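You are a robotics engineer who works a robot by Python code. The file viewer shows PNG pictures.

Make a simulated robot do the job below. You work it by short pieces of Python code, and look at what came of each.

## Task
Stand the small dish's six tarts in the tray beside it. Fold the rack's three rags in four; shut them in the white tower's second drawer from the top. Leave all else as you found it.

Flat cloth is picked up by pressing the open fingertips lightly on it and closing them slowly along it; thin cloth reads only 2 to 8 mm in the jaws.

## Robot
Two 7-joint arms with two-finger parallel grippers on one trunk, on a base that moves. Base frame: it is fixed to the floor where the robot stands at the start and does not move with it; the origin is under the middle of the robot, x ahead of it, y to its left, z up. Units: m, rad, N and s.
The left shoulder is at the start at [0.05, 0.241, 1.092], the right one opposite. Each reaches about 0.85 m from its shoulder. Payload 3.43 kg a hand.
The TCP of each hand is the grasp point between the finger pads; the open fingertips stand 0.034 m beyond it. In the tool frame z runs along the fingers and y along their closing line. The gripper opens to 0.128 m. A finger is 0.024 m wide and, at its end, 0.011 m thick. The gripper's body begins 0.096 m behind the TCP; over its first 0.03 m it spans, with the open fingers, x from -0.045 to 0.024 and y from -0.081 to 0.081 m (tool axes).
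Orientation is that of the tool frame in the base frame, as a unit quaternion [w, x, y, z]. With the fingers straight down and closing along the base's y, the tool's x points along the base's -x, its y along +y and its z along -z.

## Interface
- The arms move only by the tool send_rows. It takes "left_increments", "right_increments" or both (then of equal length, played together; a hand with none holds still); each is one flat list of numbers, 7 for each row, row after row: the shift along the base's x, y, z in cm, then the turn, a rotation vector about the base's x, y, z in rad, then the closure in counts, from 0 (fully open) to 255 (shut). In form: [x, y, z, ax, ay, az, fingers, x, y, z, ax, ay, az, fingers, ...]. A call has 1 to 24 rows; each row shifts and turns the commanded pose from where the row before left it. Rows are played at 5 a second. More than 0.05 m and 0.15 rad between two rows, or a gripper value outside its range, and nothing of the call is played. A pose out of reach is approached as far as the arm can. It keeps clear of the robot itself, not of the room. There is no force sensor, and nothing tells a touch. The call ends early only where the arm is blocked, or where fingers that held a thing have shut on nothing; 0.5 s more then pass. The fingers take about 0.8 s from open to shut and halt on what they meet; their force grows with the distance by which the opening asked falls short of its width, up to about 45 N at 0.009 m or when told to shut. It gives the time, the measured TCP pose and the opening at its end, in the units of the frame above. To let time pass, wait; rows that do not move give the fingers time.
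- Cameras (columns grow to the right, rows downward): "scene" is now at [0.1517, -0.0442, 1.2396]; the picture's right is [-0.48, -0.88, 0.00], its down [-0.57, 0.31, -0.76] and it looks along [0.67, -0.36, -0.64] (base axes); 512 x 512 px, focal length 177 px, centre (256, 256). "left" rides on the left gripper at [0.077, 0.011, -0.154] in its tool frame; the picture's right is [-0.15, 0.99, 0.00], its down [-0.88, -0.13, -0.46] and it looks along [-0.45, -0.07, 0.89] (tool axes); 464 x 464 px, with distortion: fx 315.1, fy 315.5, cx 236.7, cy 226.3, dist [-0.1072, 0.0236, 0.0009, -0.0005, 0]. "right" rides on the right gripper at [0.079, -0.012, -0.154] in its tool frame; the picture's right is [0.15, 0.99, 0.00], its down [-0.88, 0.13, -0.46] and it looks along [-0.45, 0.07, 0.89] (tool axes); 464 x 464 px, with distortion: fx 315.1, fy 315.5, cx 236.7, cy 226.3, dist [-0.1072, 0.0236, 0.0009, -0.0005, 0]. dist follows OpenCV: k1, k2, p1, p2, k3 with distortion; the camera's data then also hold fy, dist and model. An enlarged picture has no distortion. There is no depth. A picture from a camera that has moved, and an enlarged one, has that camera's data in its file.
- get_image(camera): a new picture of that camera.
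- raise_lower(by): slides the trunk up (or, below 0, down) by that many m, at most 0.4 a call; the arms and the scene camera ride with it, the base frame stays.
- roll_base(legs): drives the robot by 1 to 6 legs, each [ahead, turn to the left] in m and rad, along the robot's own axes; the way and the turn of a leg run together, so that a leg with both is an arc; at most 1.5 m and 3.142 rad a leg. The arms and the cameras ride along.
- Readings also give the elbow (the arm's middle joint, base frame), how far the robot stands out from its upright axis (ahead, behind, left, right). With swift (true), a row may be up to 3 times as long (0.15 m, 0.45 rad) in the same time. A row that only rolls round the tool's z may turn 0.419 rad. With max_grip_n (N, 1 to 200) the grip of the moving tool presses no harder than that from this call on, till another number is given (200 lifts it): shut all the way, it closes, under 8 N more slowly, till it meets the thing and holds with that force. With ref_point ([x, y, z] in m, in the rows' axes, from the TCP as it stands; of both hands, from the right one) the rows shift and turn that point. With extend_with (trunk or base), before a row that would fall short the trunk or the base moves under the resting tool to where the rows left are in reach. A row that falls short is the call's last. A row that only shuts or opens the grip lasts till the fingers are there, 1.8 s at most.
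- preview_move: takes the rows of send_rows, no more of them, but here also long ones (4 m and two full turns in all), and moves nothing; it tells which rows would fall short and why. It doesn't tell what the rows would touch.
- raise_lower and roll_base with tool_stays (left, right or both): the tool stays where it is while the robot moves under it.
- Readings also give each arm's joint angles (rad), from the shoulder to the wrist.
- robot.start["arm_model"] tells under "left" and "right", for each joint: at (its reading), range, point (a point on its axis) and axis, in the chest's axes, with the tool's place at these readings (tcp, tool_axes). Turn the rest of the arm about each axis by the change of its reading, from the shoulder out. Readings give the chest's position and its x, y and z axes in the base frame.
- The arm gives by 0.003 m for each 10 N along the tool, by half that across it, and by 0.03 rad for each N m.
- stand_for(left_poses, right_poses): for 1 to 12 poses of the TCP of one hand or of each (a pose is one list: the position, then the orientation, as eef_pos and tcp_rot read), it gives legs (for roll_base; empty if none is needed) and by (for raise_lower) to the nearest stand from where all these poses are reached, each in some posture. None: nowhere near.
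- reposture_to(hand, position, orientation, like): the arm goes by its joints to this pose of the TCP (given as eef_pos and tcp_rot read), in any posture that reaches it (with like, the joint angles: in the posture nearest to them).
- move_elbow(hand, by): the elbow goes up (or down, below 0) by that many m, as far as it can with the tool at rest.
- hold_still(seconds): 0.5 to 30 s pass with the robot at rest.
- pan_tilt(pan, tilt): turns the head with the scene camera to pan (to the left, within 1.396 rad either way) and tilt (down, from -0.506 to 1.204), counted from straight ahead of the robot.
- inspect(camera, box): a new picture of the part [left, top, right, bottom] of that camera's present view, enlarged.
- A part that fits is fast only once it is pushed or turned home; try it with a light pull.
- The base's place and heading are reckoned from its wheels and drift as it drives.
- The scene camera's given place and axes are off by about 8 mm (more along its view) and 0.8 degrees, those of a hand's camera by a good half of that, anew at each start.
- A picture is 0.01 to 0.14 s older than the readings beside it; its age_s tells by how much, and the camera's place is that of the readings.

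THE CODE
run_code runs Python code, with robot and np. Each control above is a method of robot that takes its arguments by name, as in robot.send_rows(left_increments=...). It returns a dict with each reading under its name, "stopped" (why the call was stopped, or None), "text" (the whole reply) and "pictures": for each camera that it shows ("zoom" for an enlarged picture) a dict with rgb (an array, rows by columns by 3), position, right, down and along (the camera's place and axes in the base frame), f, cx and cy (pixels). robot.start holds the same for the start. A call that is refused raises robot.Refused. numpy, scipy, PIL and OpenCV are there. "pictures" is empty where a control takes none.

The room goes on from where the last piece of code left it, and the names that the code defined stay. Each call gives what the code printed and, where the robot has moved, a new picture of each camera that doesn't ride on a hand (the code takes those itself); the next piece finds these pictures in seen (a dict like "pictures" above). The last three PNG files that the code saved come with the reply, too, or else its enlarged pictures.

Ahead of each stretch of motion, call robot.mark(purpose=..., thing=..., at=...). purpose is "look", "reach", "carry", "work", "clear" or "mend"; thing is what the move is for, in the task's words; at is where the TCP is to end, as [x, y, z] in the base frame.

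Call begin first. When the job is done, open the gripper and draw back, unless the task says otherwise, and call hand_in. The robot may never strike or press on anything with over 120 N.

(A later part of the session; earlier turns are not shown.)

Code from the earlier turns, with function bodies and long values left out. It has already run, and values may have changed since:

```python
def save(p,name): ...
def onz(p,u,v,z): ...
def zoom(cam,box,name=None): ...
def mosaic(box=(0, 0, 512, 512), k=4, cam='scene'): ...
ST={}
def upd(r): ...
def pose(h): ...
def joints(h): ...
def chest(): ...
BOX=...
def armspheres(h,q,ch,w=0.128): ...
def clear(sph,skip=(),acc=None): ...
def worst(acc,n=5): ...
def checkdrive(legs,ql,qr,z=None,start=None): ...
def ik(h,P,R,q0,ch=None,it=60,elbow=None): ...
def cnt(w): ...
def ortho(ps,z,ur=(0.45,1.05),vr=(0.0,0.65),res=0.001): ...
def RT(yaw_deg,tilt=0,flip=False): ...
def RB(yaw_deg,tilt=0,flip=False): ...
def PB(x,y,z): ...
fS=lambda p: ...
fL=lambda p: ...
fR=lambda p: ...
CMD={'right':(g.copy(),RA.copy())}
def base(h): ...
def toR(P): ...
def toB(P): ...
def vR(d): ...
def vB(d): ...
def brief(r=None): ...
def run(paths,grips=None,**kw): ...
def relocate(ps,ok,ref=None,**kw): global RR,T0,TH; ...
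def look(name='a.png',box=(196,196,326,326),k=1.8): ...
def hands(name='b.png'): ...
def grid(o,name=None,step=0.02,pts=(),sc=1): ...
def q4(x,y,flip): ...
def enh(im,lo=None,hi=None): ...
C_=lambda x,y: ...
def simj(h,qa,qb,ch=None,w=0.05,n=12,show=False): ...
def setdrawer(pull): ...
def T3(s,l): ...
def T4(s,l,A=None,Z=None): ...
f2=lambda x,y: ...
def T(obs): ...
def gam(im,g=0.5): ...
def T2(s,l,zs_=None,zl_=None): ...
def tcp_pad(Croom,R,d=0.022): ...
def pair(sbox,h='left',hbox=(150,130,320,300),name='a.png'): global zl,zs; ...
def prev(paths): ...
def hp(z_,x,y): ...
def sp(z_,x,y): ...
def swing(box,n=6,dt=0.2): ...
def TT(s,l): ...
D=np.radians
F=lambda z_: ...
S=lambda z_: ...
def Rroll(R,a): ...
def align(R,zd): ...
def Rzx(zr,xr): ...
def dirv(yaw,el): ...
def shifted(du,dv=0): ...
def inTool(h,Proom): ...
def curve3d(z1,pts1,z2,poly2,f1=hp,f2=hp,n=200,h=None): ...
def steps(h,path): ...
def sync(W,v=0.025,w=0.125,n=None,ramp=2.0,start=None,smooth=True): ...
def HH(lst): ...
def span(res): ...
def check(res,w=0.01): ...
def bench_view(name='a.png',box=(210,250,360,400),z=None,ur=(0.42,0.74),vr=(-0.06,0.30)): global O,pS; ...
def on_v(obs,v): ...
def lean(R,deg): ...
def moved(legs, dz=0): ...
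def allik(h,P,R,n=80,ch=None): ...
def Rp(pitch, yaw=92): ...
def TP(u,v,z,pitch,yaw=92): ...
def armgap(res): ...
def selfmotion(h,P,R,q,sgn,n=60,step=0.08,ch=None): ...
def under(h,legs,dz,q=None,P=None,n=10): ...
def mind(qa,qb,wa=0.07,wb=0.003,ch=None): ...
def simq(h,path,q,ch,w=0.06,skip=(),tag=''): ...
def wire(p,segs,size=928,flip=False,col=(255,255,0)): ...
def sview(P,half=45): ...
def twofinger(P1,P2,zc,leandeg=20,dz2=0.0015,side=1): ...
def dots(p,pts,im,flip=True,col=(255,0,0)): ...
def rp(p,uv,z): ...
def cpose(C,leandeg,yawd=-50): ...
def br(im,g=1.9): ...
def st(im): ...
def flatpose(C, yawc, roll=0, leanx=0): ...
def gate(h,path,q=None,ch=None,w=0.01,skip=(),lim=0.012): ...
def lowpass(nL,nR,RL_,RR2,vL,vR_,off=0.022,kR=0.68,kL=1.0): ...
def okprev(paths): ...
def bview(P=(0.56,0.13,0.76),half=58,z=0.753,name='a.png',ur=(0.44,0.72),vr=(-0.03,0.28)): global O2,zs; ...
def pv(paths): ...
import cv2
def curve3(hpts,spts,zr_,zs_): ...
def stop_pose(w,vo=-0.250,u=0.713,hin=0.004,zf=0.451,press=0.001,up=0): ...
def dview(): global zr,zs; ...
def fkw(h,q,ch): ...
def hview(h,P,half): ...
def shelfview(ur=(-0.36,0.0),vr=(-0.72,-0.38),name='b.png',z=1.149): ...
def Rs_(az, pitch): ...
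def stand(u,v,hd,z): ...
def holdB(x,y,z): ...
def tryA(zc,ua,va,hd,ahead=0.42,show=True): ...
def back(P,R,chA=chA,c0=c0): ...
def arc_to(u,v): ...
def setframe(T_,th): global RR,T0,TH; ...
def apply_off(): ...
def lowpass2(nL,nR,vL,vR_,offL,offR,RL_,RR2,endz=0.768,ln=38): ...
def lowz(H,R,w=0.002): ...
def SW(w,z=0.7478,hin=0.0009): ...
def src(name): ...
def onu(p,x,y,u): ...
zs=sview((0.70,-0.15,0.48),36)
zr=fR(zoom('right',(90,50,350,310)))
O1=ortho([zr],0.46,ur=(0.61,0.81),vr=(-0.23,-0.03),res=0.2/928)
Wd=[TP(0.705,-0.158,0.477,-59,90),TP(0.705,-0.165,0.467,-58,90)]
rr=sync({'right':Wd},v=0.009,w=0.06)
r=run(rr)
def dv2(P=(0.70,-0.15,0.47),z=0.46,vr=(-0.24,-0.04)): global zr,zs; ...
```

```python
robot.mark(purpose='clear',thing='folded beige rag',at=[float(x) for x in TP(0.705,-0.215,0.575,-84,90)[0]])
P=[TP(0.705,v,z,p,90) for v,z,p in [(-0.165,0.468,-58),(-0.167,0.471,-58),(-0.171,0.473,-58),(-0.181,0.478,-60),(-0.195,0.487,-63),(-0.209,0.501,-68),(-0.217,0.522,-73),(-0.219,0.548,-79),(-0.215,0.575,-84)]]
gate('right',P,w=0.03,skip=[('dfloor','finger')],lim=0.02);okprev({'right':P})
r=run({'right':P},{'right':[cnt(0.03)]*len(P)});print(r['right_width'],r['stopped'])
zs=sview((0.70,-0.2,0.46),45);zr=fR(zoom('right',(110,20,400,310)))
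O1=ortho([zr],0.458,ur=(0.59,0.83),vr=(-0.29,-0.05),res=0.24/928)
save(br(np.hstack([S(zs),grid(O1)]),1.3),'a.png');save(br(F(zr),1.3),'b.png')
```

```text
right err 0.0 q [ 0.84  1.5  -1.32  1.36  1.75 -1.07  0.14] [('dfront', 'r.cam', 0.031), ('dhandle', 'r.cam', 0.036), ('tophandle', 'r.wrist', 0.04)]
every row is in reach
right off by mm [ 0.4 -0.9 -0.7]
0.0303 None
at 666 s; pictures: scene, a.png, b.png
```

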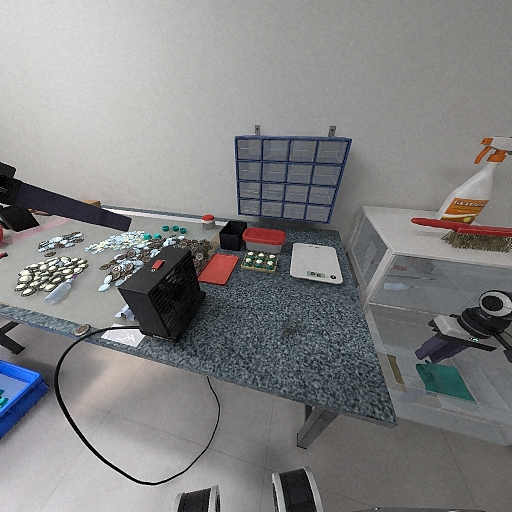

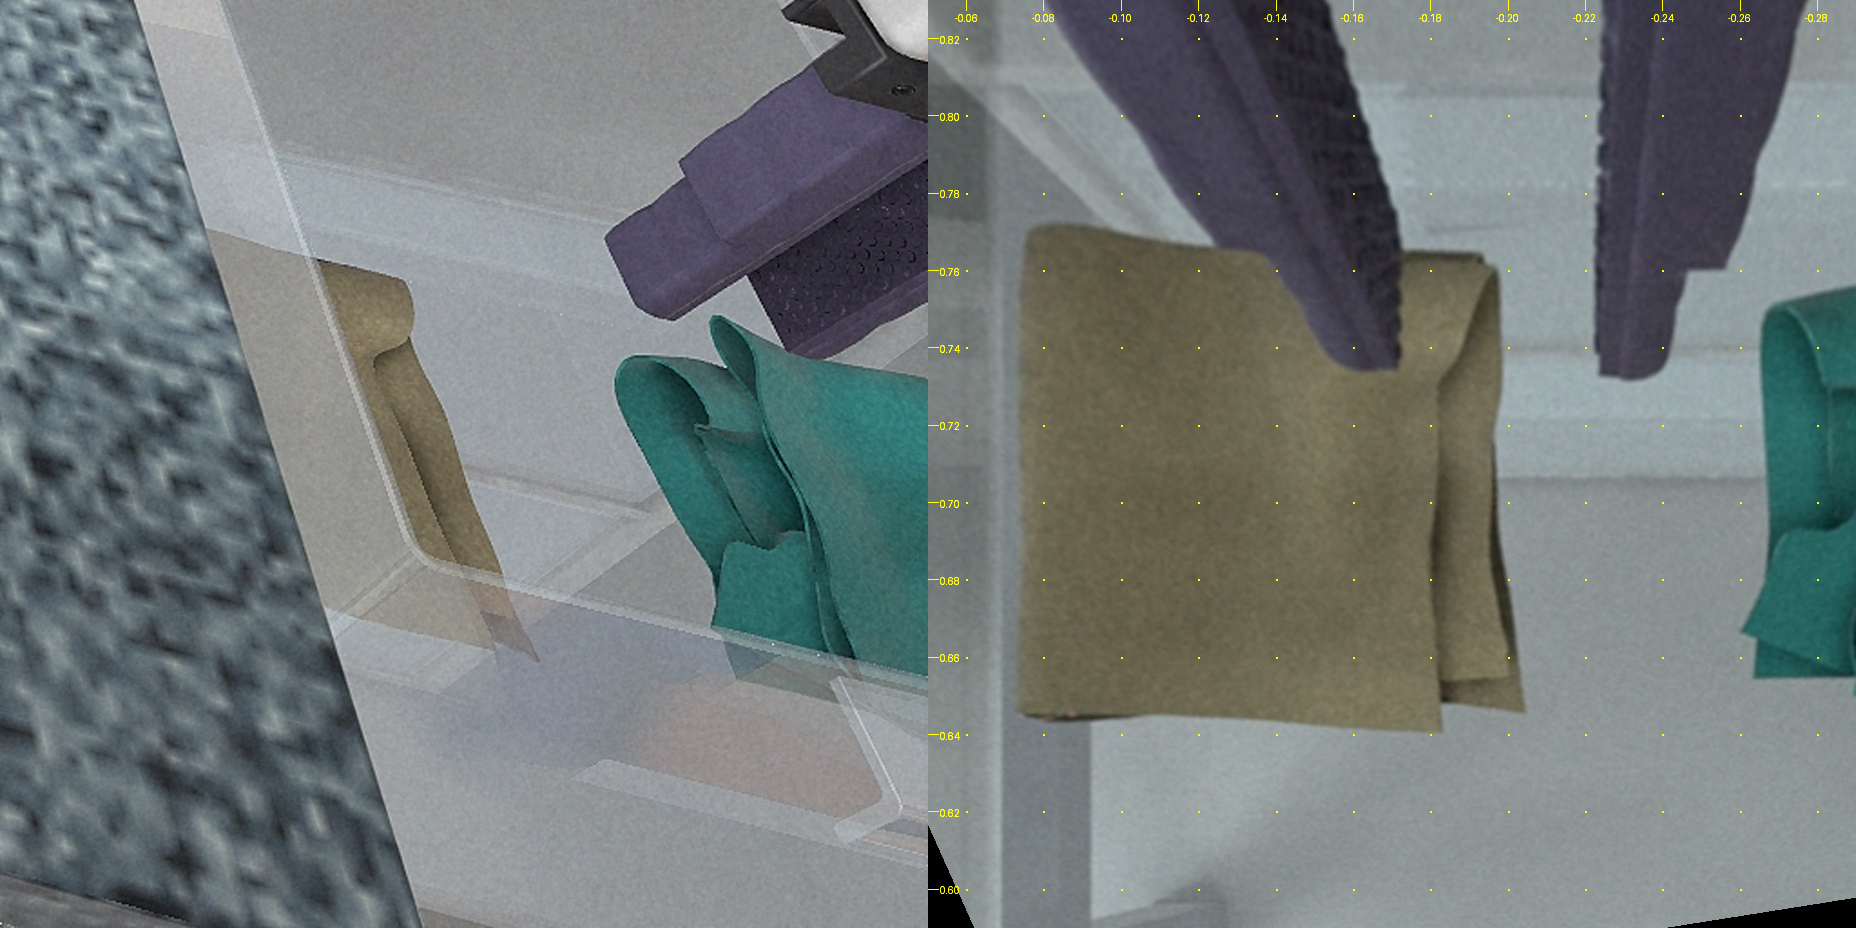

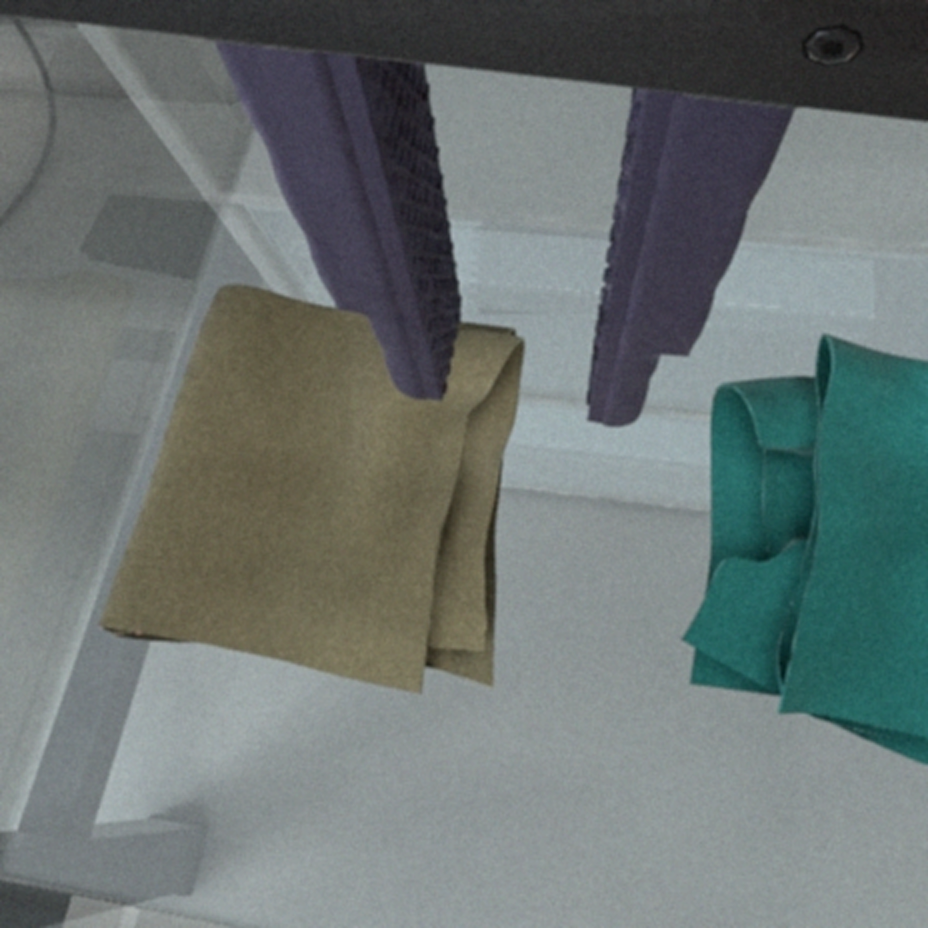

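```python
c0=chest();acc={}
for k in np.linspace(0,1,12):
    clear(armspheres('right',joints('right'),(c0[0]+[0,0,0.22*k],c0[1]),0.03),acc=acc)
print(worst(acc));print(joints('right').round(2),toR(ST['right_elbow']))
ch2=(c0[0]+[0,0,0.22],c0[1]);up=np.array([0,0,0.22]);pr,Rr=pose('right')
PR,RR_=PB(0.42,-0.16,1.27),RB(35,0.85)
qT=ik('right',PR,RR_,joints('left'),ch2)[0];print(qT.round(2))
q0=joints('right');WR=[]
for s,du in[(0.25,-0.07),(0.5,-0.08),(0.75,-0.045),(1,0)]:
    p,R=fkw('right',q0+s*(qT-q0),ch2);WR.append((p+vB([du,0,0]),R));print(toR(WR[-1][0]))
rr=sync({'right':WR},start={'right':(pr+up,Rr)},v=0.046,w=0.14);print(len(rr['right']))
qr=simq('right',rr['right'],q0,ch2,0.04)
for legs in ([[-0.50,-1.93],[0.415,0]],[[-0.62,-1.93],[0.47,0]],[[-0.72,-1.93],[0.54,0]],[[-0.8,-1.93],[0.6,0]]):
    s=checkdrive(legs,joints('left'),qr,z=1.226)
for k in BOX: print(k,np.round(BOX[k],3).tolist())
```

```text
[('tophandle', 'r.wrist', 0.041), ('tophandle', 'r.body', 0.047), ('tophandle', 'r.fore', 0.048), ('tower', 'r.wrist', 0.067), ('tower', 'r.body', 0.073)]
[ 0.78  1.5  -1.27  1.36  1.74 -1.06  0.15] [ 0.4386 -0.2752  0.981 ]
[ 1.54  0.94 -0.68  2.24  1.56 -1.6   0.66]
[ 0.6847 -0.0383  0.9198]
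[0.6667 0.0953 1.0474]
[0.6479 0.1768 1.1718]
[0.6148 0.2138 1.27  ]
16
 right err 0.0 q [ 1.61  0.99 -0.77  2.24  1.59 -1.53  0.66] elb [ 0.56 -0.17  1.25] [('tophandle', 'r.body', 0.075), ('tophandle', 'r.finger', 0.08), ('tower', 'r.body', 0.081), ('spray', 'r.wrist', 0.087)]
end [-0.1837  0.0384] -89.63380127649559 [('post', 'r.fore', 0.067), ('post', 'r.upper', 0.067), ('shelfup', 'l.body', 0.071), ('shelf', 'r.fore', 0.08), ('shelf', 'r.upper', 0.08)]
end [-0.2678  0.0411] -89.63380127649559 [('post2', 'r.finger', 0.03), ('post2', 'r.body', 0.034), ('post', 'r.fore', 0.071), ('post', 'r.upper', 0.071), ('shelfup', 'l.body', 0.072)]
end [-0.3377  0.0191] -89.63380127649559 [('post2', 'r.finger', -0.024), ('post2', 'r.body', 0.005), ('post2', 'r.wrist', 0.064), ('shelfup', 'l.body', 0.068), ('post', 'r.fore', 0.071)]
end [-0.3936 -0.0024] -89.63380127649555 [('post2', 'r.finger', -0.021), ('post2', 'r.body', 0.008), ('post2', 'r.wrist', 0.043), ('shelfup', 'l.wrist', 0.062), ('shelfup', 'l.body', 0.067)]
bench [[0.454, 0.025, 0.715], [1.25, 2.0, 0.746]]
leg [[0.5, 0.05, 0.0], [0.545, 0.095, 0.72]]
heater [[0.49, 0.485, 0.74], [0.646, 0.56, 0.915]]
heaterfoot [[0.49, 0.45, 0.74], [0.646, 0.57, 0.765]]
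tower [[0.823, -0.437, 0.655], [1.25, -0.047, 0.885]]
spray [[0.84, -0.42, 0.88], [1.1, -0.1, 1.16]]
cabinet [[1.02, 0.1, 0.83], [1.26, 0.52, 1.14]]
post [[0.314, -0.47, 0.0], [0.357, -0.424, 1.52]]
shelf [[-0.58, -0.88, 1.104], [0.355, -0.425, 1.146]]
shelfup [[-0.58, -0.88, 1.455], [0.355, -0.425, 1.51]]
shelflow [[-0.58, -0.88, 0.0], [0.355, -0.425, 0.8]]
scale [[0.78, 0.06, 0.74], [0.97, 0.235, 0.765]]
wall [[-2.0, -1.2, 0.0], [2.0, -0.88, 2.5]]
blackbox [[0.88, 0.43, 0.74], [0.99, 0.535, 0.825]]
lidbox [[0.899, 0.265, 0.74], [1.0, 0.44, 0.82]]
post2 [[-0.6, -0.47, 0.0], [-0.53, -0.42, 1.52]]
tartbox [[0.02, -0.7, 1.148], [0.175, -0.595, 1.215]]
table2 [[-2.0, -0.9, 0.0], [-0.59, -0.42, 0.78]]
dfront [[0.569, -0.42, 0.44], [0.574, -0.06, 0.655]]
dhandle [[0.544, -0.333, 0.618], [0.569, -0.15, 0.643]]
dleft [[0.569, -0.066, 0.44], [0.823, -0.06, 0.655]]
dright [[0.569, -0.42, 0.44], [0.823, -0.414, 0.655]]
dfloor [[0.569, -0.42, 0.44], [0.823, -0.06, 0.448]]
towerlow [[0.823, -0.437, 0.0], [1.25, -0.047, 0.44]]
tophandle [[0.797, -0.333, 0.835], [0.823, -0.15, 0.862]]
at 666 s; pictures: none, as the robot has not moved
```

View /tmp

```text
4.0K	/tmp
```

```python
PR,RR_=PB(0.37,-0.17,1.28),RB(35,0.85)
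qT=ik('right',PR,RR_,joints('left'),ch2)[0];print(qT.round(2))
WR=[]
for s,du in[(0.25,-0.07),(0.5,-0.08),(0.75,-0.045),(1,0)]:
    p,R=fkw('right',q0+s*(qT-q0),ch2);WR.append((p+vB([du,0,0]),R))
rr=sync({'right':WR},start={'right':(pr+up,Rr)},v=0.046,w=0.14);print(len(rr['right']))
qr=simq('right',rr['right'],q0,ch2,0.04)
for legs in ([[-0.50,-1.90],[0.415,0]],[[-0.53,-1.90],[0.43,0]]):
    s=checkdrive(legs,joints('left'),qr,z=1.226)
for st_ in [(-0.20,0.037,-92,1.226),(-0.23,0.037,-92,1.226)]:
    chS=stand(*st_);ql=joints('left');p0=fkw('left',ql,chS)
    HA=np.array([-0.37,-0.472,1.1503]);RA=RT(-178,D(47))
    W=HH([(HA+[0.15,0.05,0.06],RT(-150,D(52))),(HA+[0.03,0.012,0.024],RT(-172,D(50))),(HA,RA)])
    r1=sync({'left':W},start={'left':p0},v=0.035);ql=simq('left',r1['left'],ql,chS,0.04,skip=[('shelf','finger')])
    a=armspheres('left',ql,chS,0.04);b=armspheres('right',qr,chS,0.04)
    d=np.linalg.norm(a[0][:,None]-b[0][None],axis=2)-a[1][:,None]-b[1][None];print('arms',d.min().round(3))
    W2=HH([((-0.30,-0.48,1.19),RT(-172,D(52))),((0.0,-0.49,1.20),RT(-166,D(57)))])
    r2=sync({'left':W2},start={'left':W[-1]},v=0.035);ql=simq('left',r2['left'],ql,chS,0.003,skip=[('shelf','finger')])
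    for ub in(-0.20,-0.24,-0.28):
      for yw in (-10,-30):
        W3=HH([((ub-0.03,-0.43,1.2),RT(yw-15,D(50))),((ub,-0.47,1.1503),RT(yw,D(48)))])
        r3=sync({'right':W3},start={'right':fkw('right',qr,chS)},v=0.035);simq('right',r3['right'],qr,chS,0.04,skip=[('shelf','finger')],tag=f'{ub} {yw}')
```

```text
[ 1.59  1.01 -0.59  2.34  1.71 -1.64  0.75]
17
 right err 0.0 q [ 1.66  1.06 -0.68  2.34  1.73 -1.58  0.74] elb [ 0.54 -0.19  1.26] [('tophandle', 'r.body', 0.075), ('tophandle', 'r.finger', 0.08), ('tower', 'r.body', 0.081), ('spray', 'r.wrist', 0.086)]
end [-0.1767  0.0346] -87.91492789110309 [('post', 'r.fore', 0.061), ('post', 'r.upper', 0.061), ('shelfup', 'l.body', 0.073), ('shelf', 'r.fore', 0.082), ('shelf', 'r.upper', 0.082)]
end [-0.1975  0.0338] -87.91492789110309 [('post', 'r.fore', 0.061), ('post', 'r.upper', 0.061), ('shelfup', 'l.body', 0.073), ('shelf', 'r.fore', 0.082), ('shelf', 'r.upper', 0.082)]
 left err 0.0 q [ 1.45  0.12 -0.99  1.31  1.59 -1.32 -0.38] elb [ 0.05 -0.33  1.2 ] [('shelfup', 'l.wrist', 0.043), ('shelf', 'l.fore', 0.048), ('shelf', 'l.upper', 0.05), ('shelfup', 'l.fore', 0.05)]
arms 0.052
 left err 0.0 q [ 1.18  0.96 -0.53  1.53  2.   -1.53 -0.69] elb [ 0.28 -0.21  1.17] [('shelfup', 'l.wrist', 0.041), ('post', 'l.fore', 0.047), ('shelfup', 'l.fore', 0.048), ('shelf', 'l.fore', 0.048)]
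-0.2 -10 right err 0.0 q [ 1.37  0.51 -0.92  1.62  1.72 -1.34 -0.37] elb [-0.59 -0.27  1.18] [('post2', 'r.fore', 0.024), ('shelfup', 'r.wrist', 0.049), ('shelf', 'r.cam', 0.052), ('shelfup', 'r.fore', 0.056)]
-0.2 -30 right err 0.0 q [ 1.42  0.59 -1.02  1.88  1.45 -1.23  0.17] elb [-0.61 -0.26  1.2 ] [('post2', 'r.fore', 0.058), ('shelf', 'r.cam', 0.058), ('shelfup', 'r.wrist', 0.077), ('shelf', 'r.body', 0.078)]
-0.24 -10 right err 0.0 q [ 1.34  0.6  -0.88  1.64  1.77 -1.38 -0.44] elb [-0.61 -0.26  1.18] [('post2', 'r.fore', 0.009), ('post2', 'r.wrist', 0.042), ('shelfup', 'r.wrist', 0.049), ('shelf', 'r.cam', 0.052)]
-0.24 -30 right err 0.0 q [ 1.38  0.69 -0.96  1.9   1.51 -1.25  0.08] elb [-0.64 -0.25  1.19] [('post2', 'r.fore', 0.052), ('shelf', 'r.cam', 0.058), ('shelfup', 'r.wrist', 0.077), ('shelf', 'r.body', 0.078)]
-0.28 -10 right err 0.0 q [ 1.32  0.68 -0.84  1.63  1.82 -1.42 -0.51] elb [-0.64 -0.24  1.18] [('post2', 'r.fore', -0.011), ('post2', 'r.wrist', 0.005), ('post2', 'r.cam', 0.016), ('shelfup', 'r.wrist', 0.049)]
-0.28 -30 right err 0.0 q [ 1.33  0.79 -0.9   1.91  1.58 -1.26 -0.01] elb [-0.66 -0.22  1.18] [('post2', 'r.fore', 0.04), ('post2', 'r.wrist', 0.043), ('post2', 'r.cam', 0.056), ('shelf', 'r.cam', 0.058)]
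 left err 0.0 q [ 1.42  0.2  -0.96  1.38  1.61 -1.34 -0.39] elb [ 0.04 -0.33  1.19] [('shelfup', 'l.wrist', 0.043), ('shelf', 'l.fore', 0.046), ('shelf', 'l.upper', 0.049), ('shelfup', 'l.fore', 0.05)]
arms 0.069
 left err 0.0 q [ 1.17  0.99 -0.51  1.47  2.03 -1.59 -0.76] elb [ 0.26 -0.2   1.17] [('shelfup', 'l.wrist', 0.041), ('shelf', 'l.fore', 0.047), ('shelfup', 'l.fore', 0.048), ('post', 'l.wrist', 0.049)]
-0.2 -10 right err 0.0 q [ 1.39  0.45 -0.96  1.6   1.68 -1.31 -0.33] elb [-0.6  -0.28  1.19] [('post2', 'r.fore', 0.017), ('shelfup', 'r.wrist', 0.049), ('shelf', 'r.cam', 0.052), ('shelfup', 'r.fore', 0.056)]
-0.2 -30 right err 0.0 q [ 1.45  0.51 -1.06  1.85  1.41 -1.21  0.22] elb [-0.62 -0.28  1.2 ] [('post2', 'r.fore', 0.05), ('shelf', 'r.cam', 0.058), ('shelfup', 'r.wrist', 0.077), ('shelf', 'r.body', 0.078)]
-0.24 -10 right err 0.0 q [ 1.36  0.54 -0.91  1.63  1.73 -1.35 -0.39] elb [-0.63 -0.27  1.18] [('post2', 'r.fore', 0.003), ('post2', 'r.wrist', 0.043), ('shelfup', 'r.wrist', 0.049), ('shelf', 'r.cam', 0.052)]
-0.24 -30 right err 0.0 q [ 1.41  0.61 -1.    1.89  1.46 -1.23  0.15] elb [-0.65 -0.26  1.19] [('post2', 'r.fore', 0.045), ('shelf', 'r.cam', 0.058), ('shelfup', 'r.wrist', 0.077), ('shelf', 'r.body', 0.078)]
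-0.28 -10 right err 0.0 q [ 1.34  0.62 -0.87  1.64  1.79 -1.39 -0.45] elb [-0.65 -0.26  1.18] [('post2', 'r.fore', -0.016), ('post2', 'r.wrist', 0.005), ('post2', 'r.cam', 0.017), ('shelfup', 'r.wrist', 0.049)]
-0.28 -30 right err 0.0 q [ 1.37  0.71 -0.94  1.91  1.53 -1.25  0.06] elb [-0.67 -0.24  1.19] [('post2', 'r.fore', 0.036), ('post2', 'r.wrist', 0.043), ('post2', 'r.cam', 0.056), ('shelf', 'r.cam', 0.058)]
at 666 s; pictures: none, as the robot has not moved
```

```python
robot.mark(purpose='clear',thing='folded beige rag',at=[float(x) for x in PR])
r=upd(robot.raise_lower(by=0.22));CMD.clear();print(r['stopped'],ST['chest position'])
rr=sync({'right':WR},v=0.046,w=0.14);gate('right',rr['right'],w=0.04,lim=0.04);okprev(rr)
r=run(rr,{'right':cnt(0.044)});brief(r)
legs=[[-0.51,-1.89],[0.415,0]];checkdrive(legs,joints('left'),joints('right'))
```

```text
None [0.2147, 0.1335, 1.2243]
right err 0.0 q [ 1.71  1.09 -0.74  2.34  1.75 -1.54  0.73] [('tophandle', 'r.body', 0.074), ('tophandle', 'r.finger', 0.08), ('tower', 'r.body', 0.081)]
every row is in reach
stopped: None  t 672.6
left tcp [0.5192 0.5529 1.2704] hold [0.5366 0.5484 1.2436] z-axis [ 0.743 -0.192 -0.641] y-axis [0.251 0.968 0.   ] w 0.0444 elbow [0.188 0.757 1.219] q [ 1.44  1.05 -0.62  2.15  1.58 -1.52  0.46]
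right tcp [0.5714 0.187  1.2806] hold [0.5811 0.2012 1.2533] z-axis [ 0.42   0.618 -0.665] y-axis [-0.828  0.561 -0.001] w 0.0444 elbow [ 0.539 -0.194  1.262] q [ 1.71  1.08 -0.74  2.33  1.74 -1.56  0.74]
base uv [0.1654 0.2131] head 20.9 chest z 1.2256 out [0.5, 0.28, 0.58, 0.58]
end [-0.1815  0.038 ] -87.34197009597231 [('post', 'r.fore', 0.06), ('post', 'r.upper', 0.06), ('shelfup', 'l.body', 0.077), ('shelf', 'r.fore', 0.086), ('shelf', 'r.upper', 0.086)]
at 673 s; pictures: scene
```

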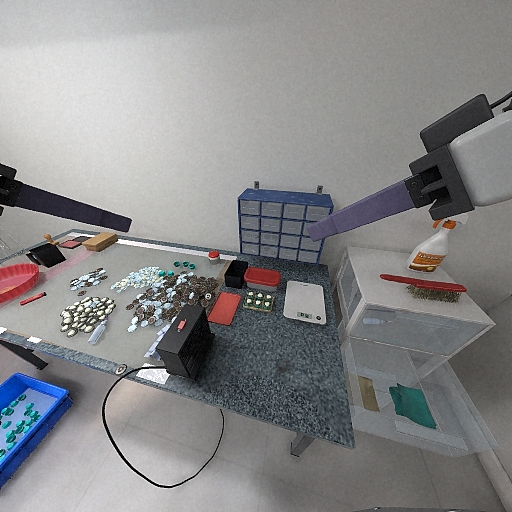

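```python
legs=[[-0.52,-1.90],[0.42,0]];checkdrive(legs,joints('left'),joints('right'))
robot.mark(purpose='reach',thing='red rag',at=[float(x) for x in toB([-0.37,-0.47,1.18])])
r=upd(robot.roll_base(legs=legs));CMD.clear();brief(r)
MB=fS(mosaic((128,128,512,384),4));save(cv2.resize(MB['rgb'],None,fx=1.2,fy=1.2),'a.png');l,r_=hands()
```

```text
end [-0.1908  0.039 ] -87.91492789110309 [('post', 'r.fore', 0.06), ('post', 'r.upper', 0.06), ('shelfup', 'l.body', 0.076), ('shelf', 'r.fore', 0.086), ('shelf', 'r.upper', 0.086)]
stopped: None  t 679.8
left tcp [ 0.032  -0.4074  1.2706] hold [ 0.0223 -0.4226  1.2438] z-axis [-0.412 -0.647 -0.642] y-axis [ 0.843 -0.538  0.002] w 0.0444 elbow [ 0.328 -0.157  1.219] q [ 1.43  1.06 -0.62  2.15  1.58 -1.52  0.46]
right tcp [-0.3325 -0.343   1.2807] hold [-0.322  -0.3566  1.2534] z-axis [ 0.458 -0.591 -0.664] y-axis [ 0.79   0.613 -0.001] w 0.0444 elbow [-0.684 -0.194  1.262] q [ 1.71  1.08 -0.73  2.34  1.75 -1.56  0.73]
base uv [-0.1892  0.0367] head -87.2 chest z 1.2256 out [0.5, 0.28, 0.58, 0.58]
at 680 s; pictures: scene, a.png, b.png
```

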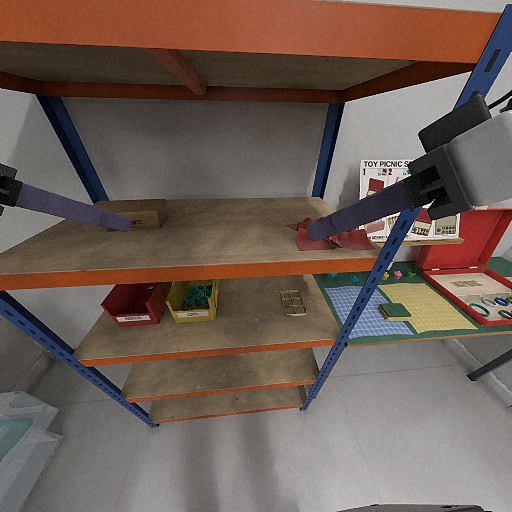

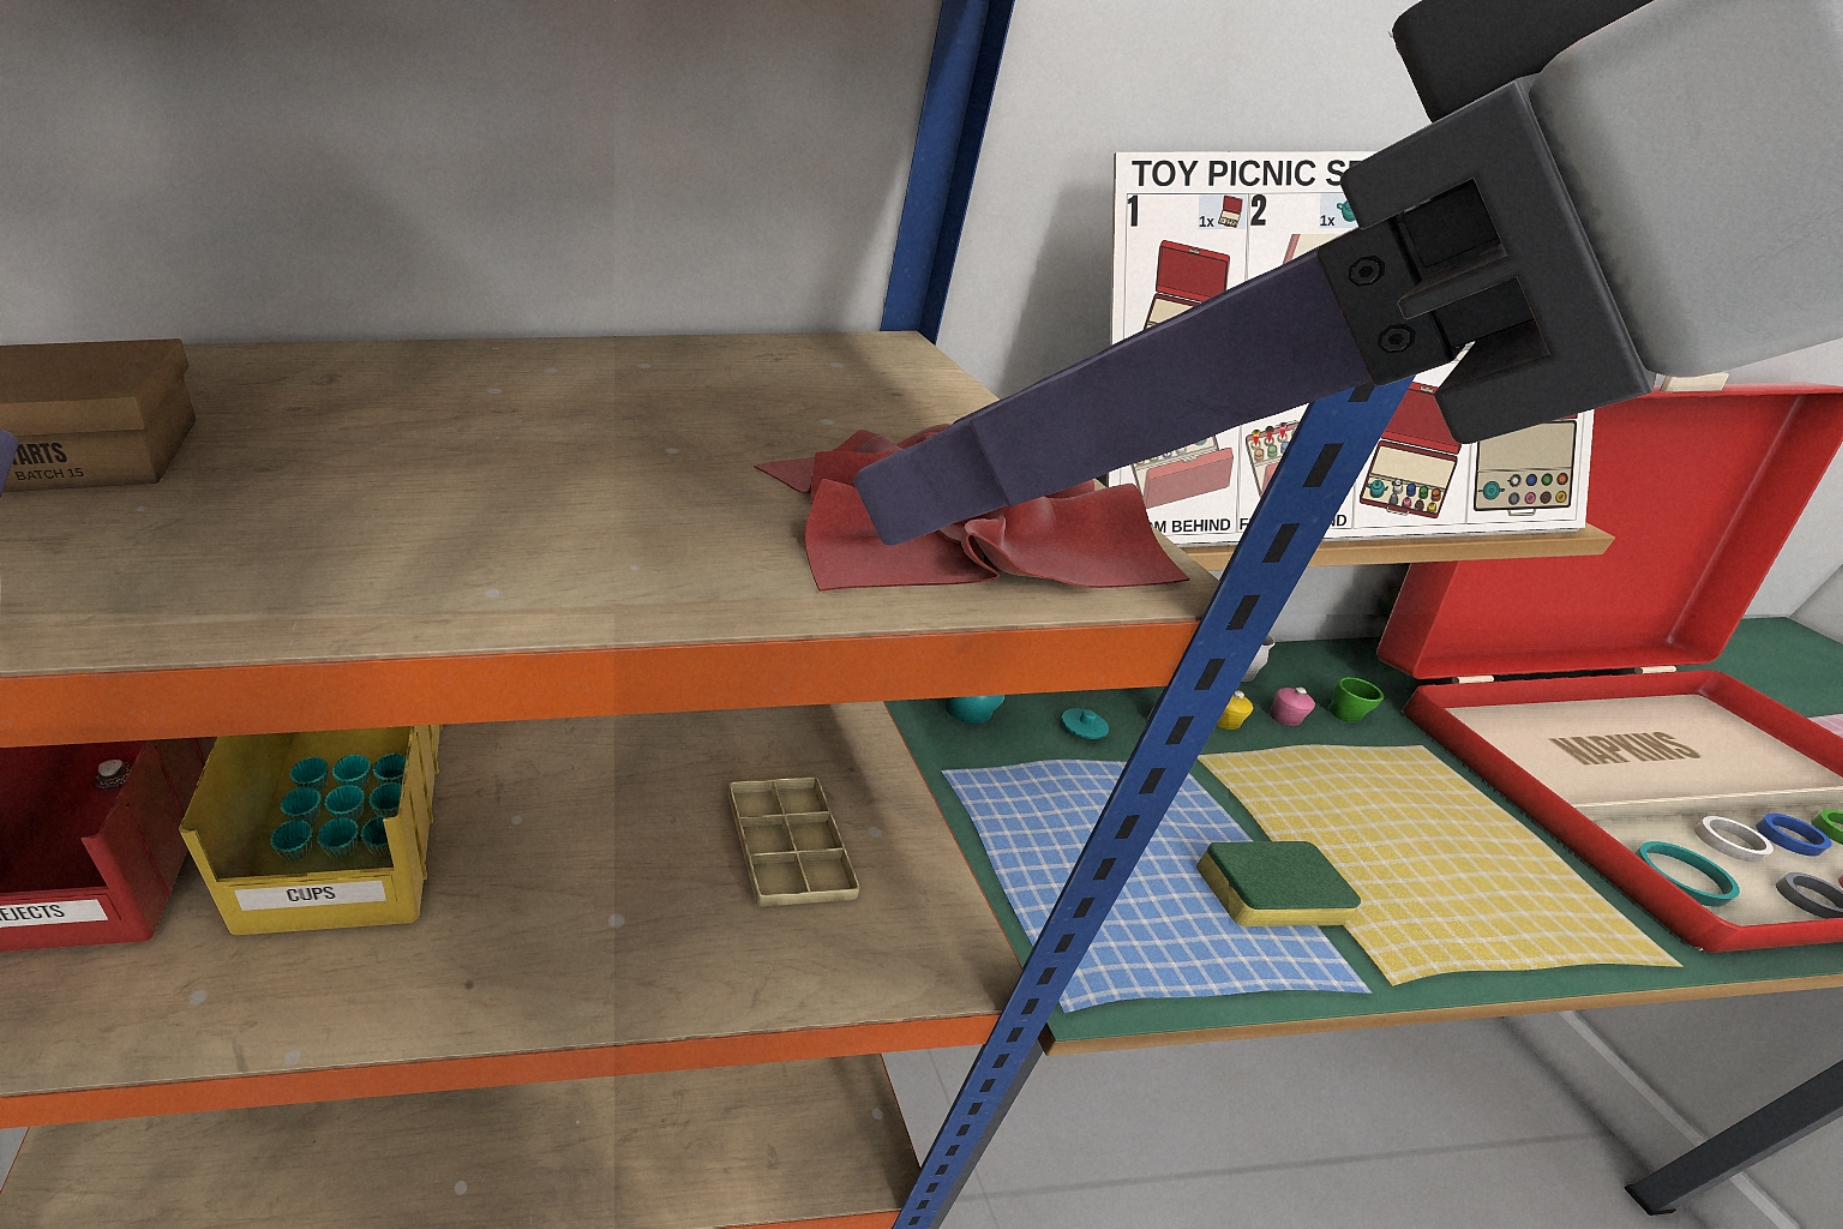

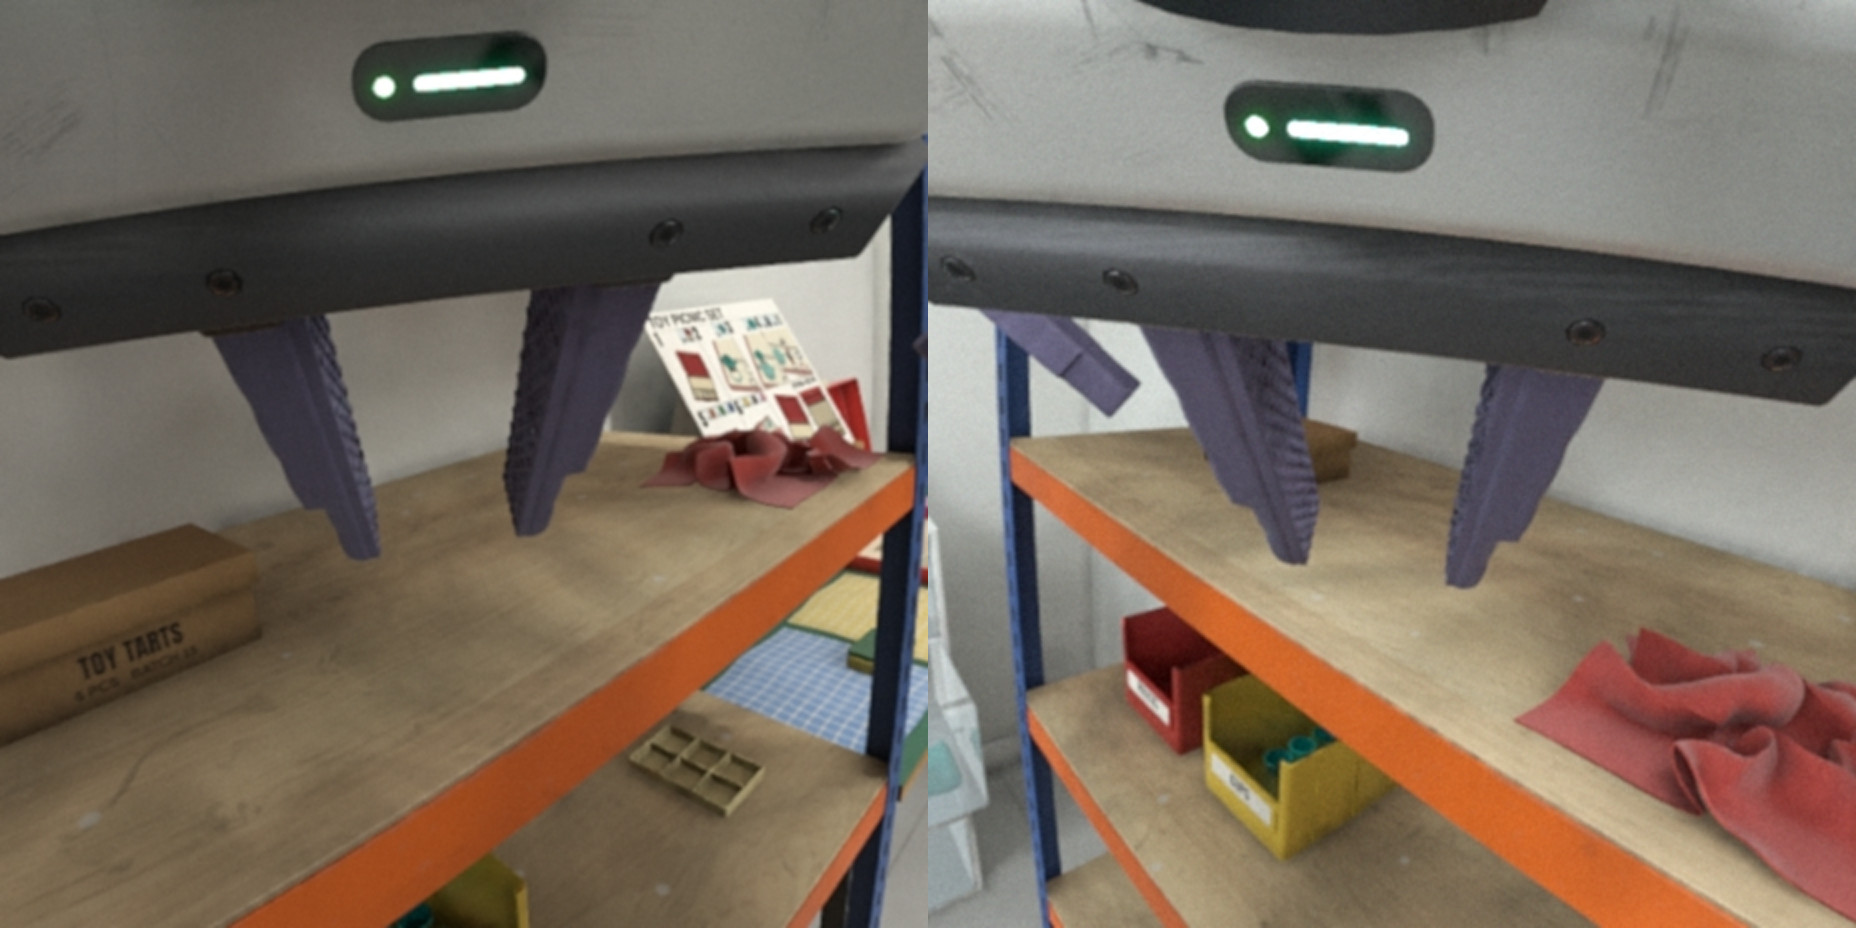

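```python
zs=sview((-0.44,-0.50,1.155),30);zl=hview('left',(-0.42,-0.52,1.16),40);zr=hview('right',(-0.42,-0.50,1.16),110)
save(br(np.hstack([S(zs),F(zr)]),1.2),'a.png');save(br(F(zl),1.2),'b.png')
for nm,uv in [('front L',(0,677)),('front M',(600,648)),('front R',(1197,620)),('A',(818,589)),('B',(1190,581))]: print(nm,toR(onz(MB,uv[0]/1.2,uv[1]/1.2,1.148)).round(3))
```

```text
front L [ 0.039 -0.425  1.148]
front M [-0.217 -0.426  1.148]
front R [-0.501 -0.427  1.148]
A [-0.328 -0.466  1.148]
B [-0.519 -0.459  1.148]
at 680 s; pictures: a.png, b.png
```

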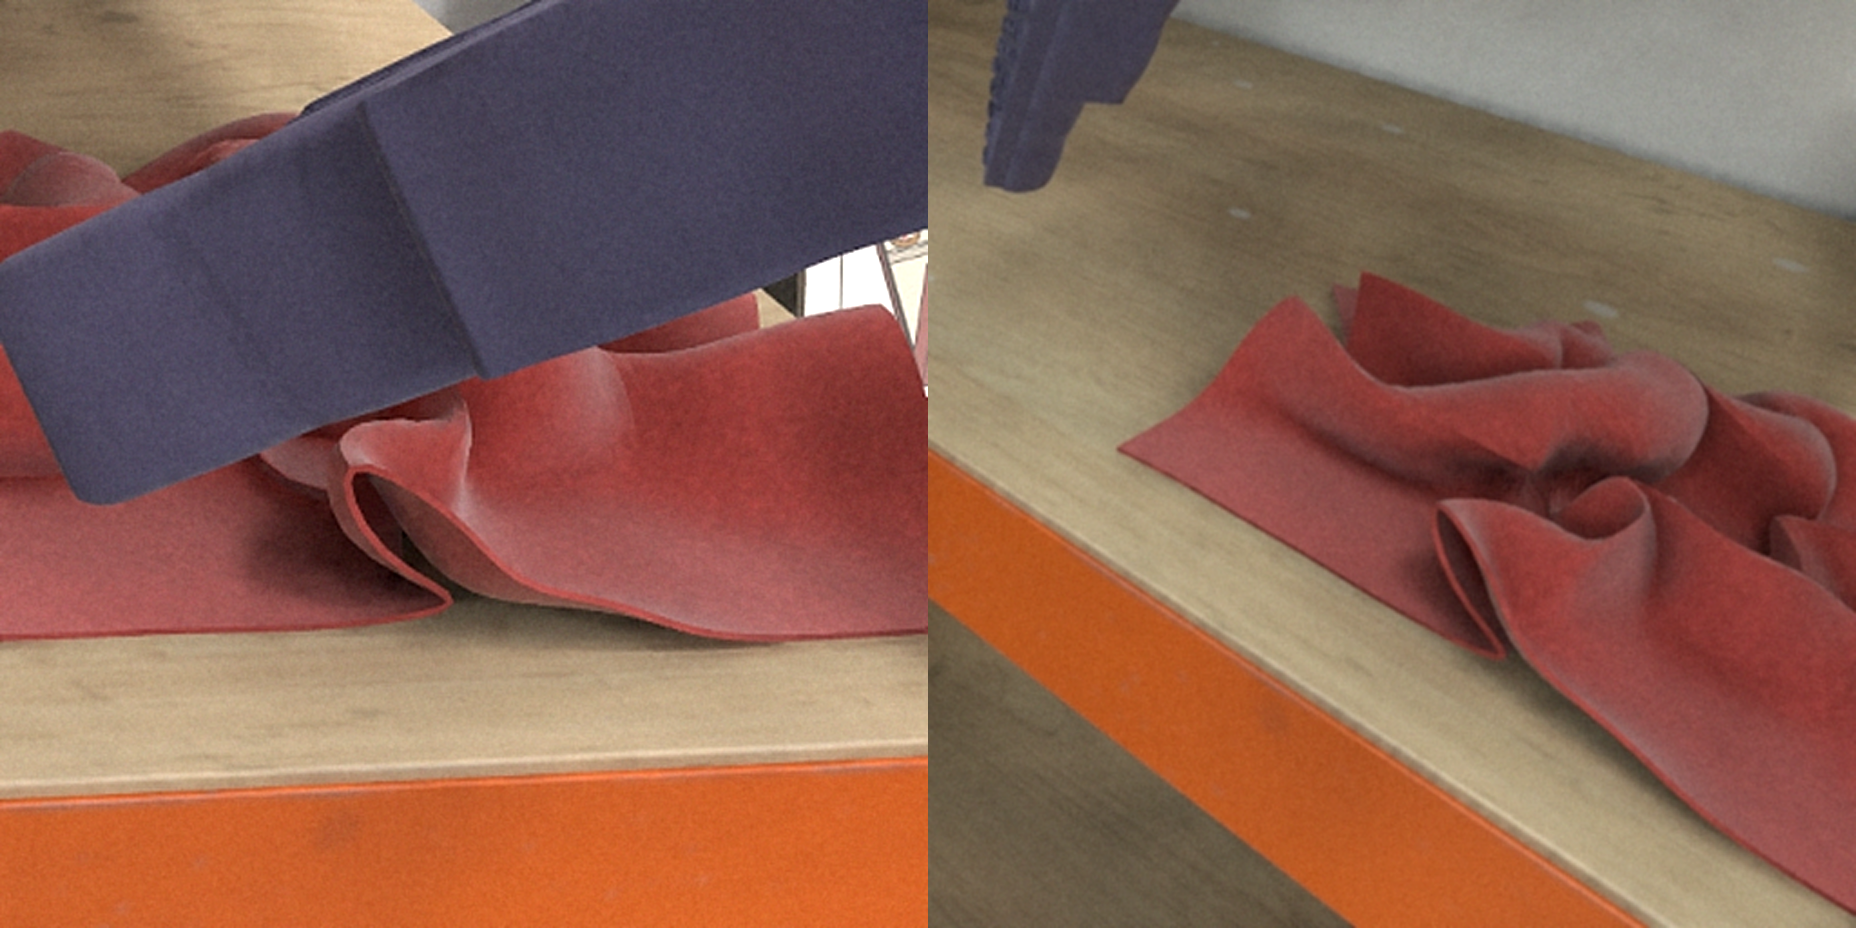

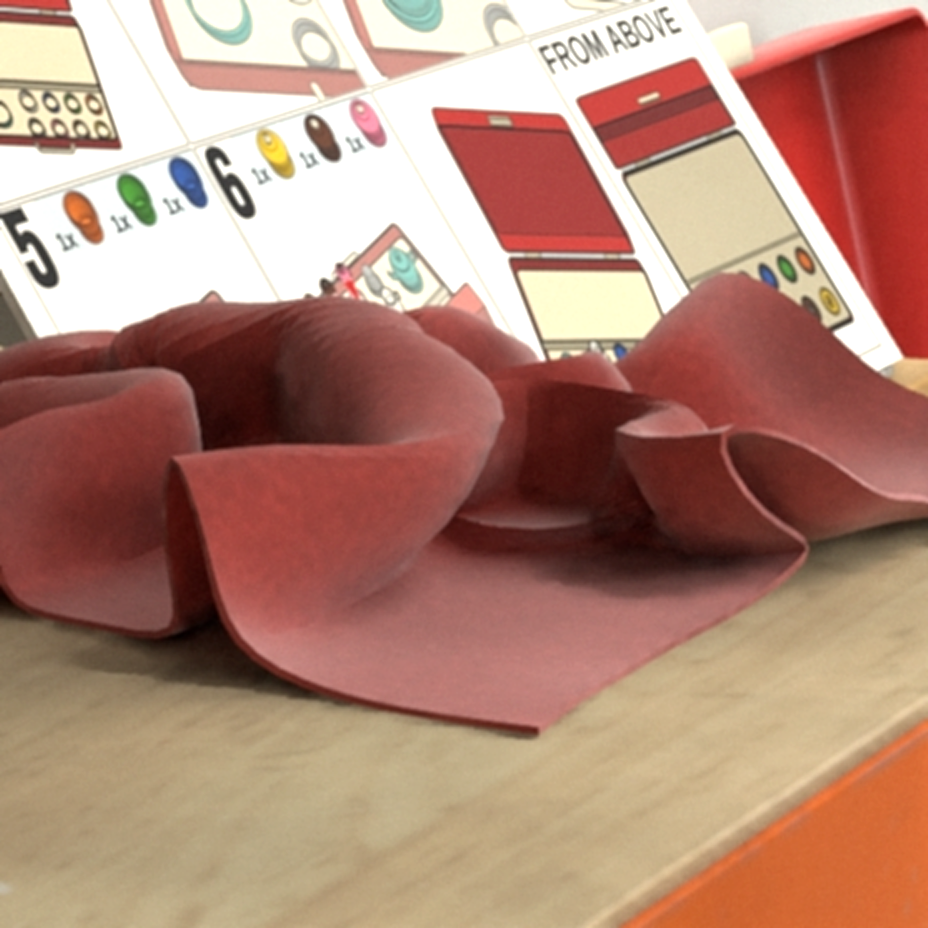

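```python
mA=(MB,818/1.2,589/1.2)
print('A',T([mA,hp(zl,538,731),hp(zr,1117-928,448)]),T([hp(zl,538,731),hp(zr,1117-928,448)]))
print('k1',T([sp(zs,452,601),hp(zl,808,547),hp(zr,1504-928,655)]))
print('k2',T([sp(zs,357,467),hp(zl,727,432),hp(zr,1440-928,503)]))
print('ridge',T([hp(zl,175,458),hp(zr,1290-928,296)]))
for p in[(1117,448),(1185,408),(1210,385),(1300,548),(1400,603),(1504,655)]: print(p,toR(onz(*hp(zr,p[0]-928,p[1]),1.149)).round(4))
for p in[(538,731),(400,712),(290,680),(660,650)]: print(p,toR(onz(*hp(zl,*p),1.149)).round(4))
O=ortho([zr],1.149,ur=(-0.52,-0.28),vr=(-0.64,-0.40),res=0.24/928);save(br(grid(O),1.2),'a.png')
```

```text
A (array([-0.329, -0.465,  1.147]), array([0.0011, 0.001 , 0.0003])) (array([-0.329, -0.465,  1.147]), array([0.0005, 0.0005]))
k1 (array([-0.421, -0.465,  1.151]), array([0.0008, 0.0009, 0.0001]))
k2 (array([-0.401, -0.47 ,  1.174]), array([0.0007, 0.001 , 0.0003]))
ridge (array([-0.343, -0.524,  1.177]), array([0.0001, 0.0001]))
(1117, 448) [-0.33   -0.4627  1.149 ]
(1185, 408) [-0.3327 -0.4934  1.149 ]
(1210, 385) [-0.3317 -0.5096  1.149 ]
(1300, 548) [-0.3774 -0.4652  1.149 ]
(1400, 603) [-0.3997 -0.4662  1.149 ]
(1504, 655) [-0.4202 -0.4687  1.149 ]
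(538, 731) [-0.3218 -0.4615  1.149 ]
(400, 712) [-0.3212 -0.4799  1.149 ]
(290, 680) [-0.3279 -0.4991  1.149 ]
(660, 650) [-0.3644 -0.4633  1.149 ]
at 680 s; pictures: a.png
```

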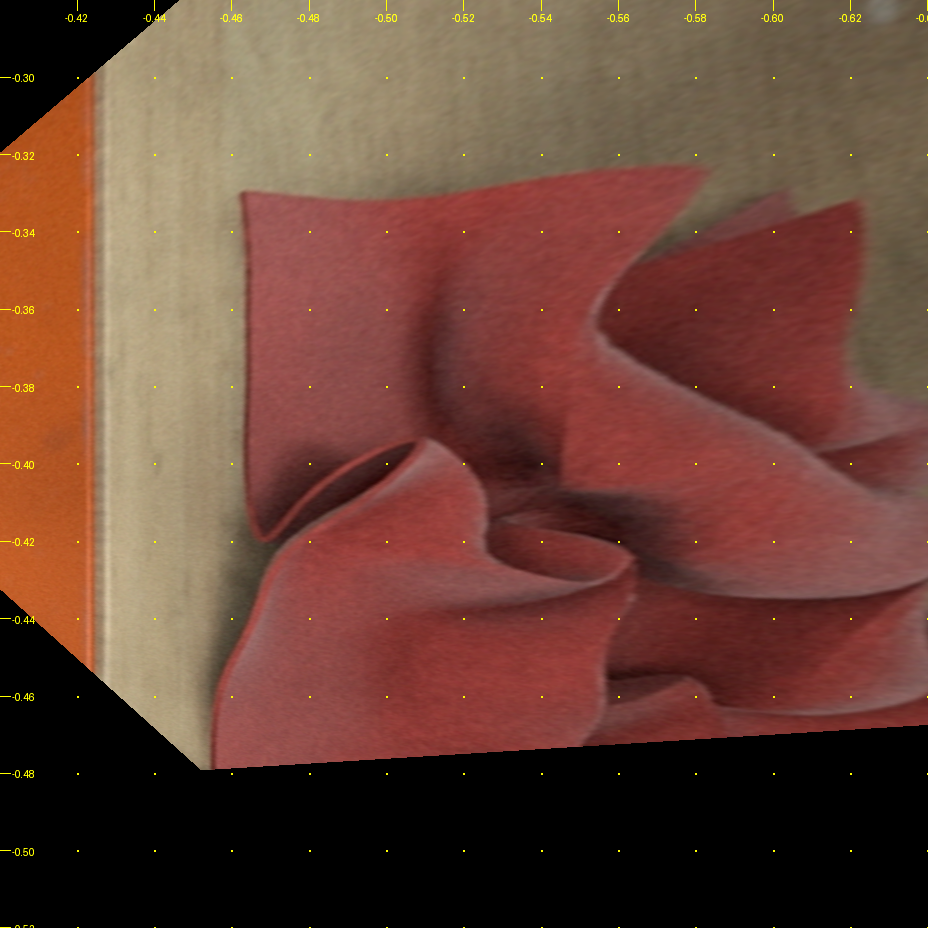

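```python
A=np.array([-0.329,-0.464]);RA=RT(-178,D(47))
HA=np.r_[A+[-0.0155,-0.0085],1.1503]
W=HH([(HA+[0.16,0.03,0.06],RT(-148,D(52))),(HA+[0.04,0.004,0.028],RT(-172,D(50))),(HA+[0.003,0,0.011],RA),(HA,RA)])
rr=sync({'left':W},v=0.035,w=0.13,ramp=3);ql=gate('left',rr['left'],w=0.044,skip=[('shelf','finger')],lim=0.03);okprev(rr)
q=joints('left');dm=[]
for x in rr['left']:
    q=ik('left',*x,q,chest())[0];dm.append(mind(q,joints('right'),0.04,0.044))
print(dm[-6:],len(dm))
```

```text
left err 0.0 q [ 1.46  0.03 -0.99  1.24  1.61 -1.33 -0.45] [('shelfup', 'l.wrist', 0.039), ('shelfup', 'l.fore', 0.046), ('shelf', 'l.cam', 0.055)]
every row is in reach
[(0.084, 'l.finger', 'r.finger'), (0.072, 'l.body', 'r.finger'), (0.055, 'l.body', 'r.finger'), (0.043, 'l.body', 'r.finger'), (0.037, 'l.body', 'r.finger'), (0.035, 'l.body', 'r.finger')] 14
at 680 s; pictures: scene
```

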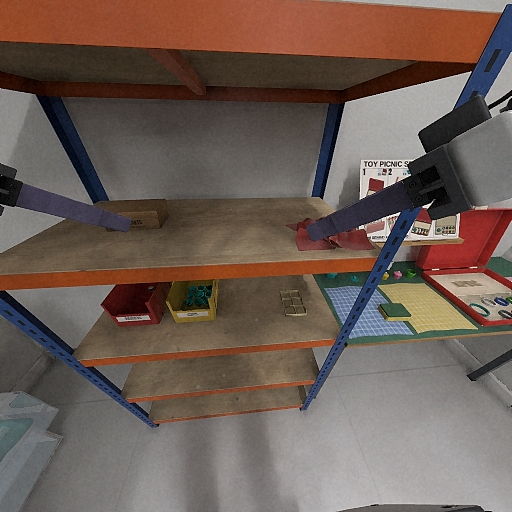

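```python
pR,RRr=base('right')
rr=sync({'left':W},v=0.035,w=0.13,ramp=3);n=len(rr['left'])
r2=sync({'right':[(pR+vB([-0.015,0.0,0.04]),RRr)]},n=n-4);r2['right']+=[r2['right'][-1]]*4;gate('right',r2['right'],w=0.044,lim=0.04)
rr.update(r2);okprev(rr)
robot.mark(purpose='reach',thing='red rag',at=[float(x) for x in W[-1][0]])
r=run(rr,{'left':cnt(0.035)},max_grip_n=14);print(r['left_width'],(vR(pose('left')[0]-CMD['left'][0])*1000).round(2),joints('left').round(2),vR(pose('left')[1][:,1]).round(3))
zs=sview((-0.35,-0.48,1.155),20);zl=fL(zoom('left',(140,110,340,310)));save(br(np.hstack([S(zs),F(zl)]),1.2),'a.png')
zr=hview('right',(-0.35,-0.48,1.155),50);save(br(F(zr),1.2),'b.png')
```

```text
right err 0.0 q [ 1.79  1.05 -0.71  2.21  1.81 -1.64  0.68] [('shelfup', 'r.body', 0.075), ('post2', 'r.body', 0.111), ('shelf', 'r.finger', 0.114)]
every row is in reach
left off by mm [ 0.5 -1.4  2.3]
0.0355 [ 0.54 -1.4   2.28] [ 1.46  0.03 -0.98  1.24  1.61 -1.33 -0.45] [ 0.034 -0.999  0.005]
at 683 s; pictures: scene, a.png, b.png
```

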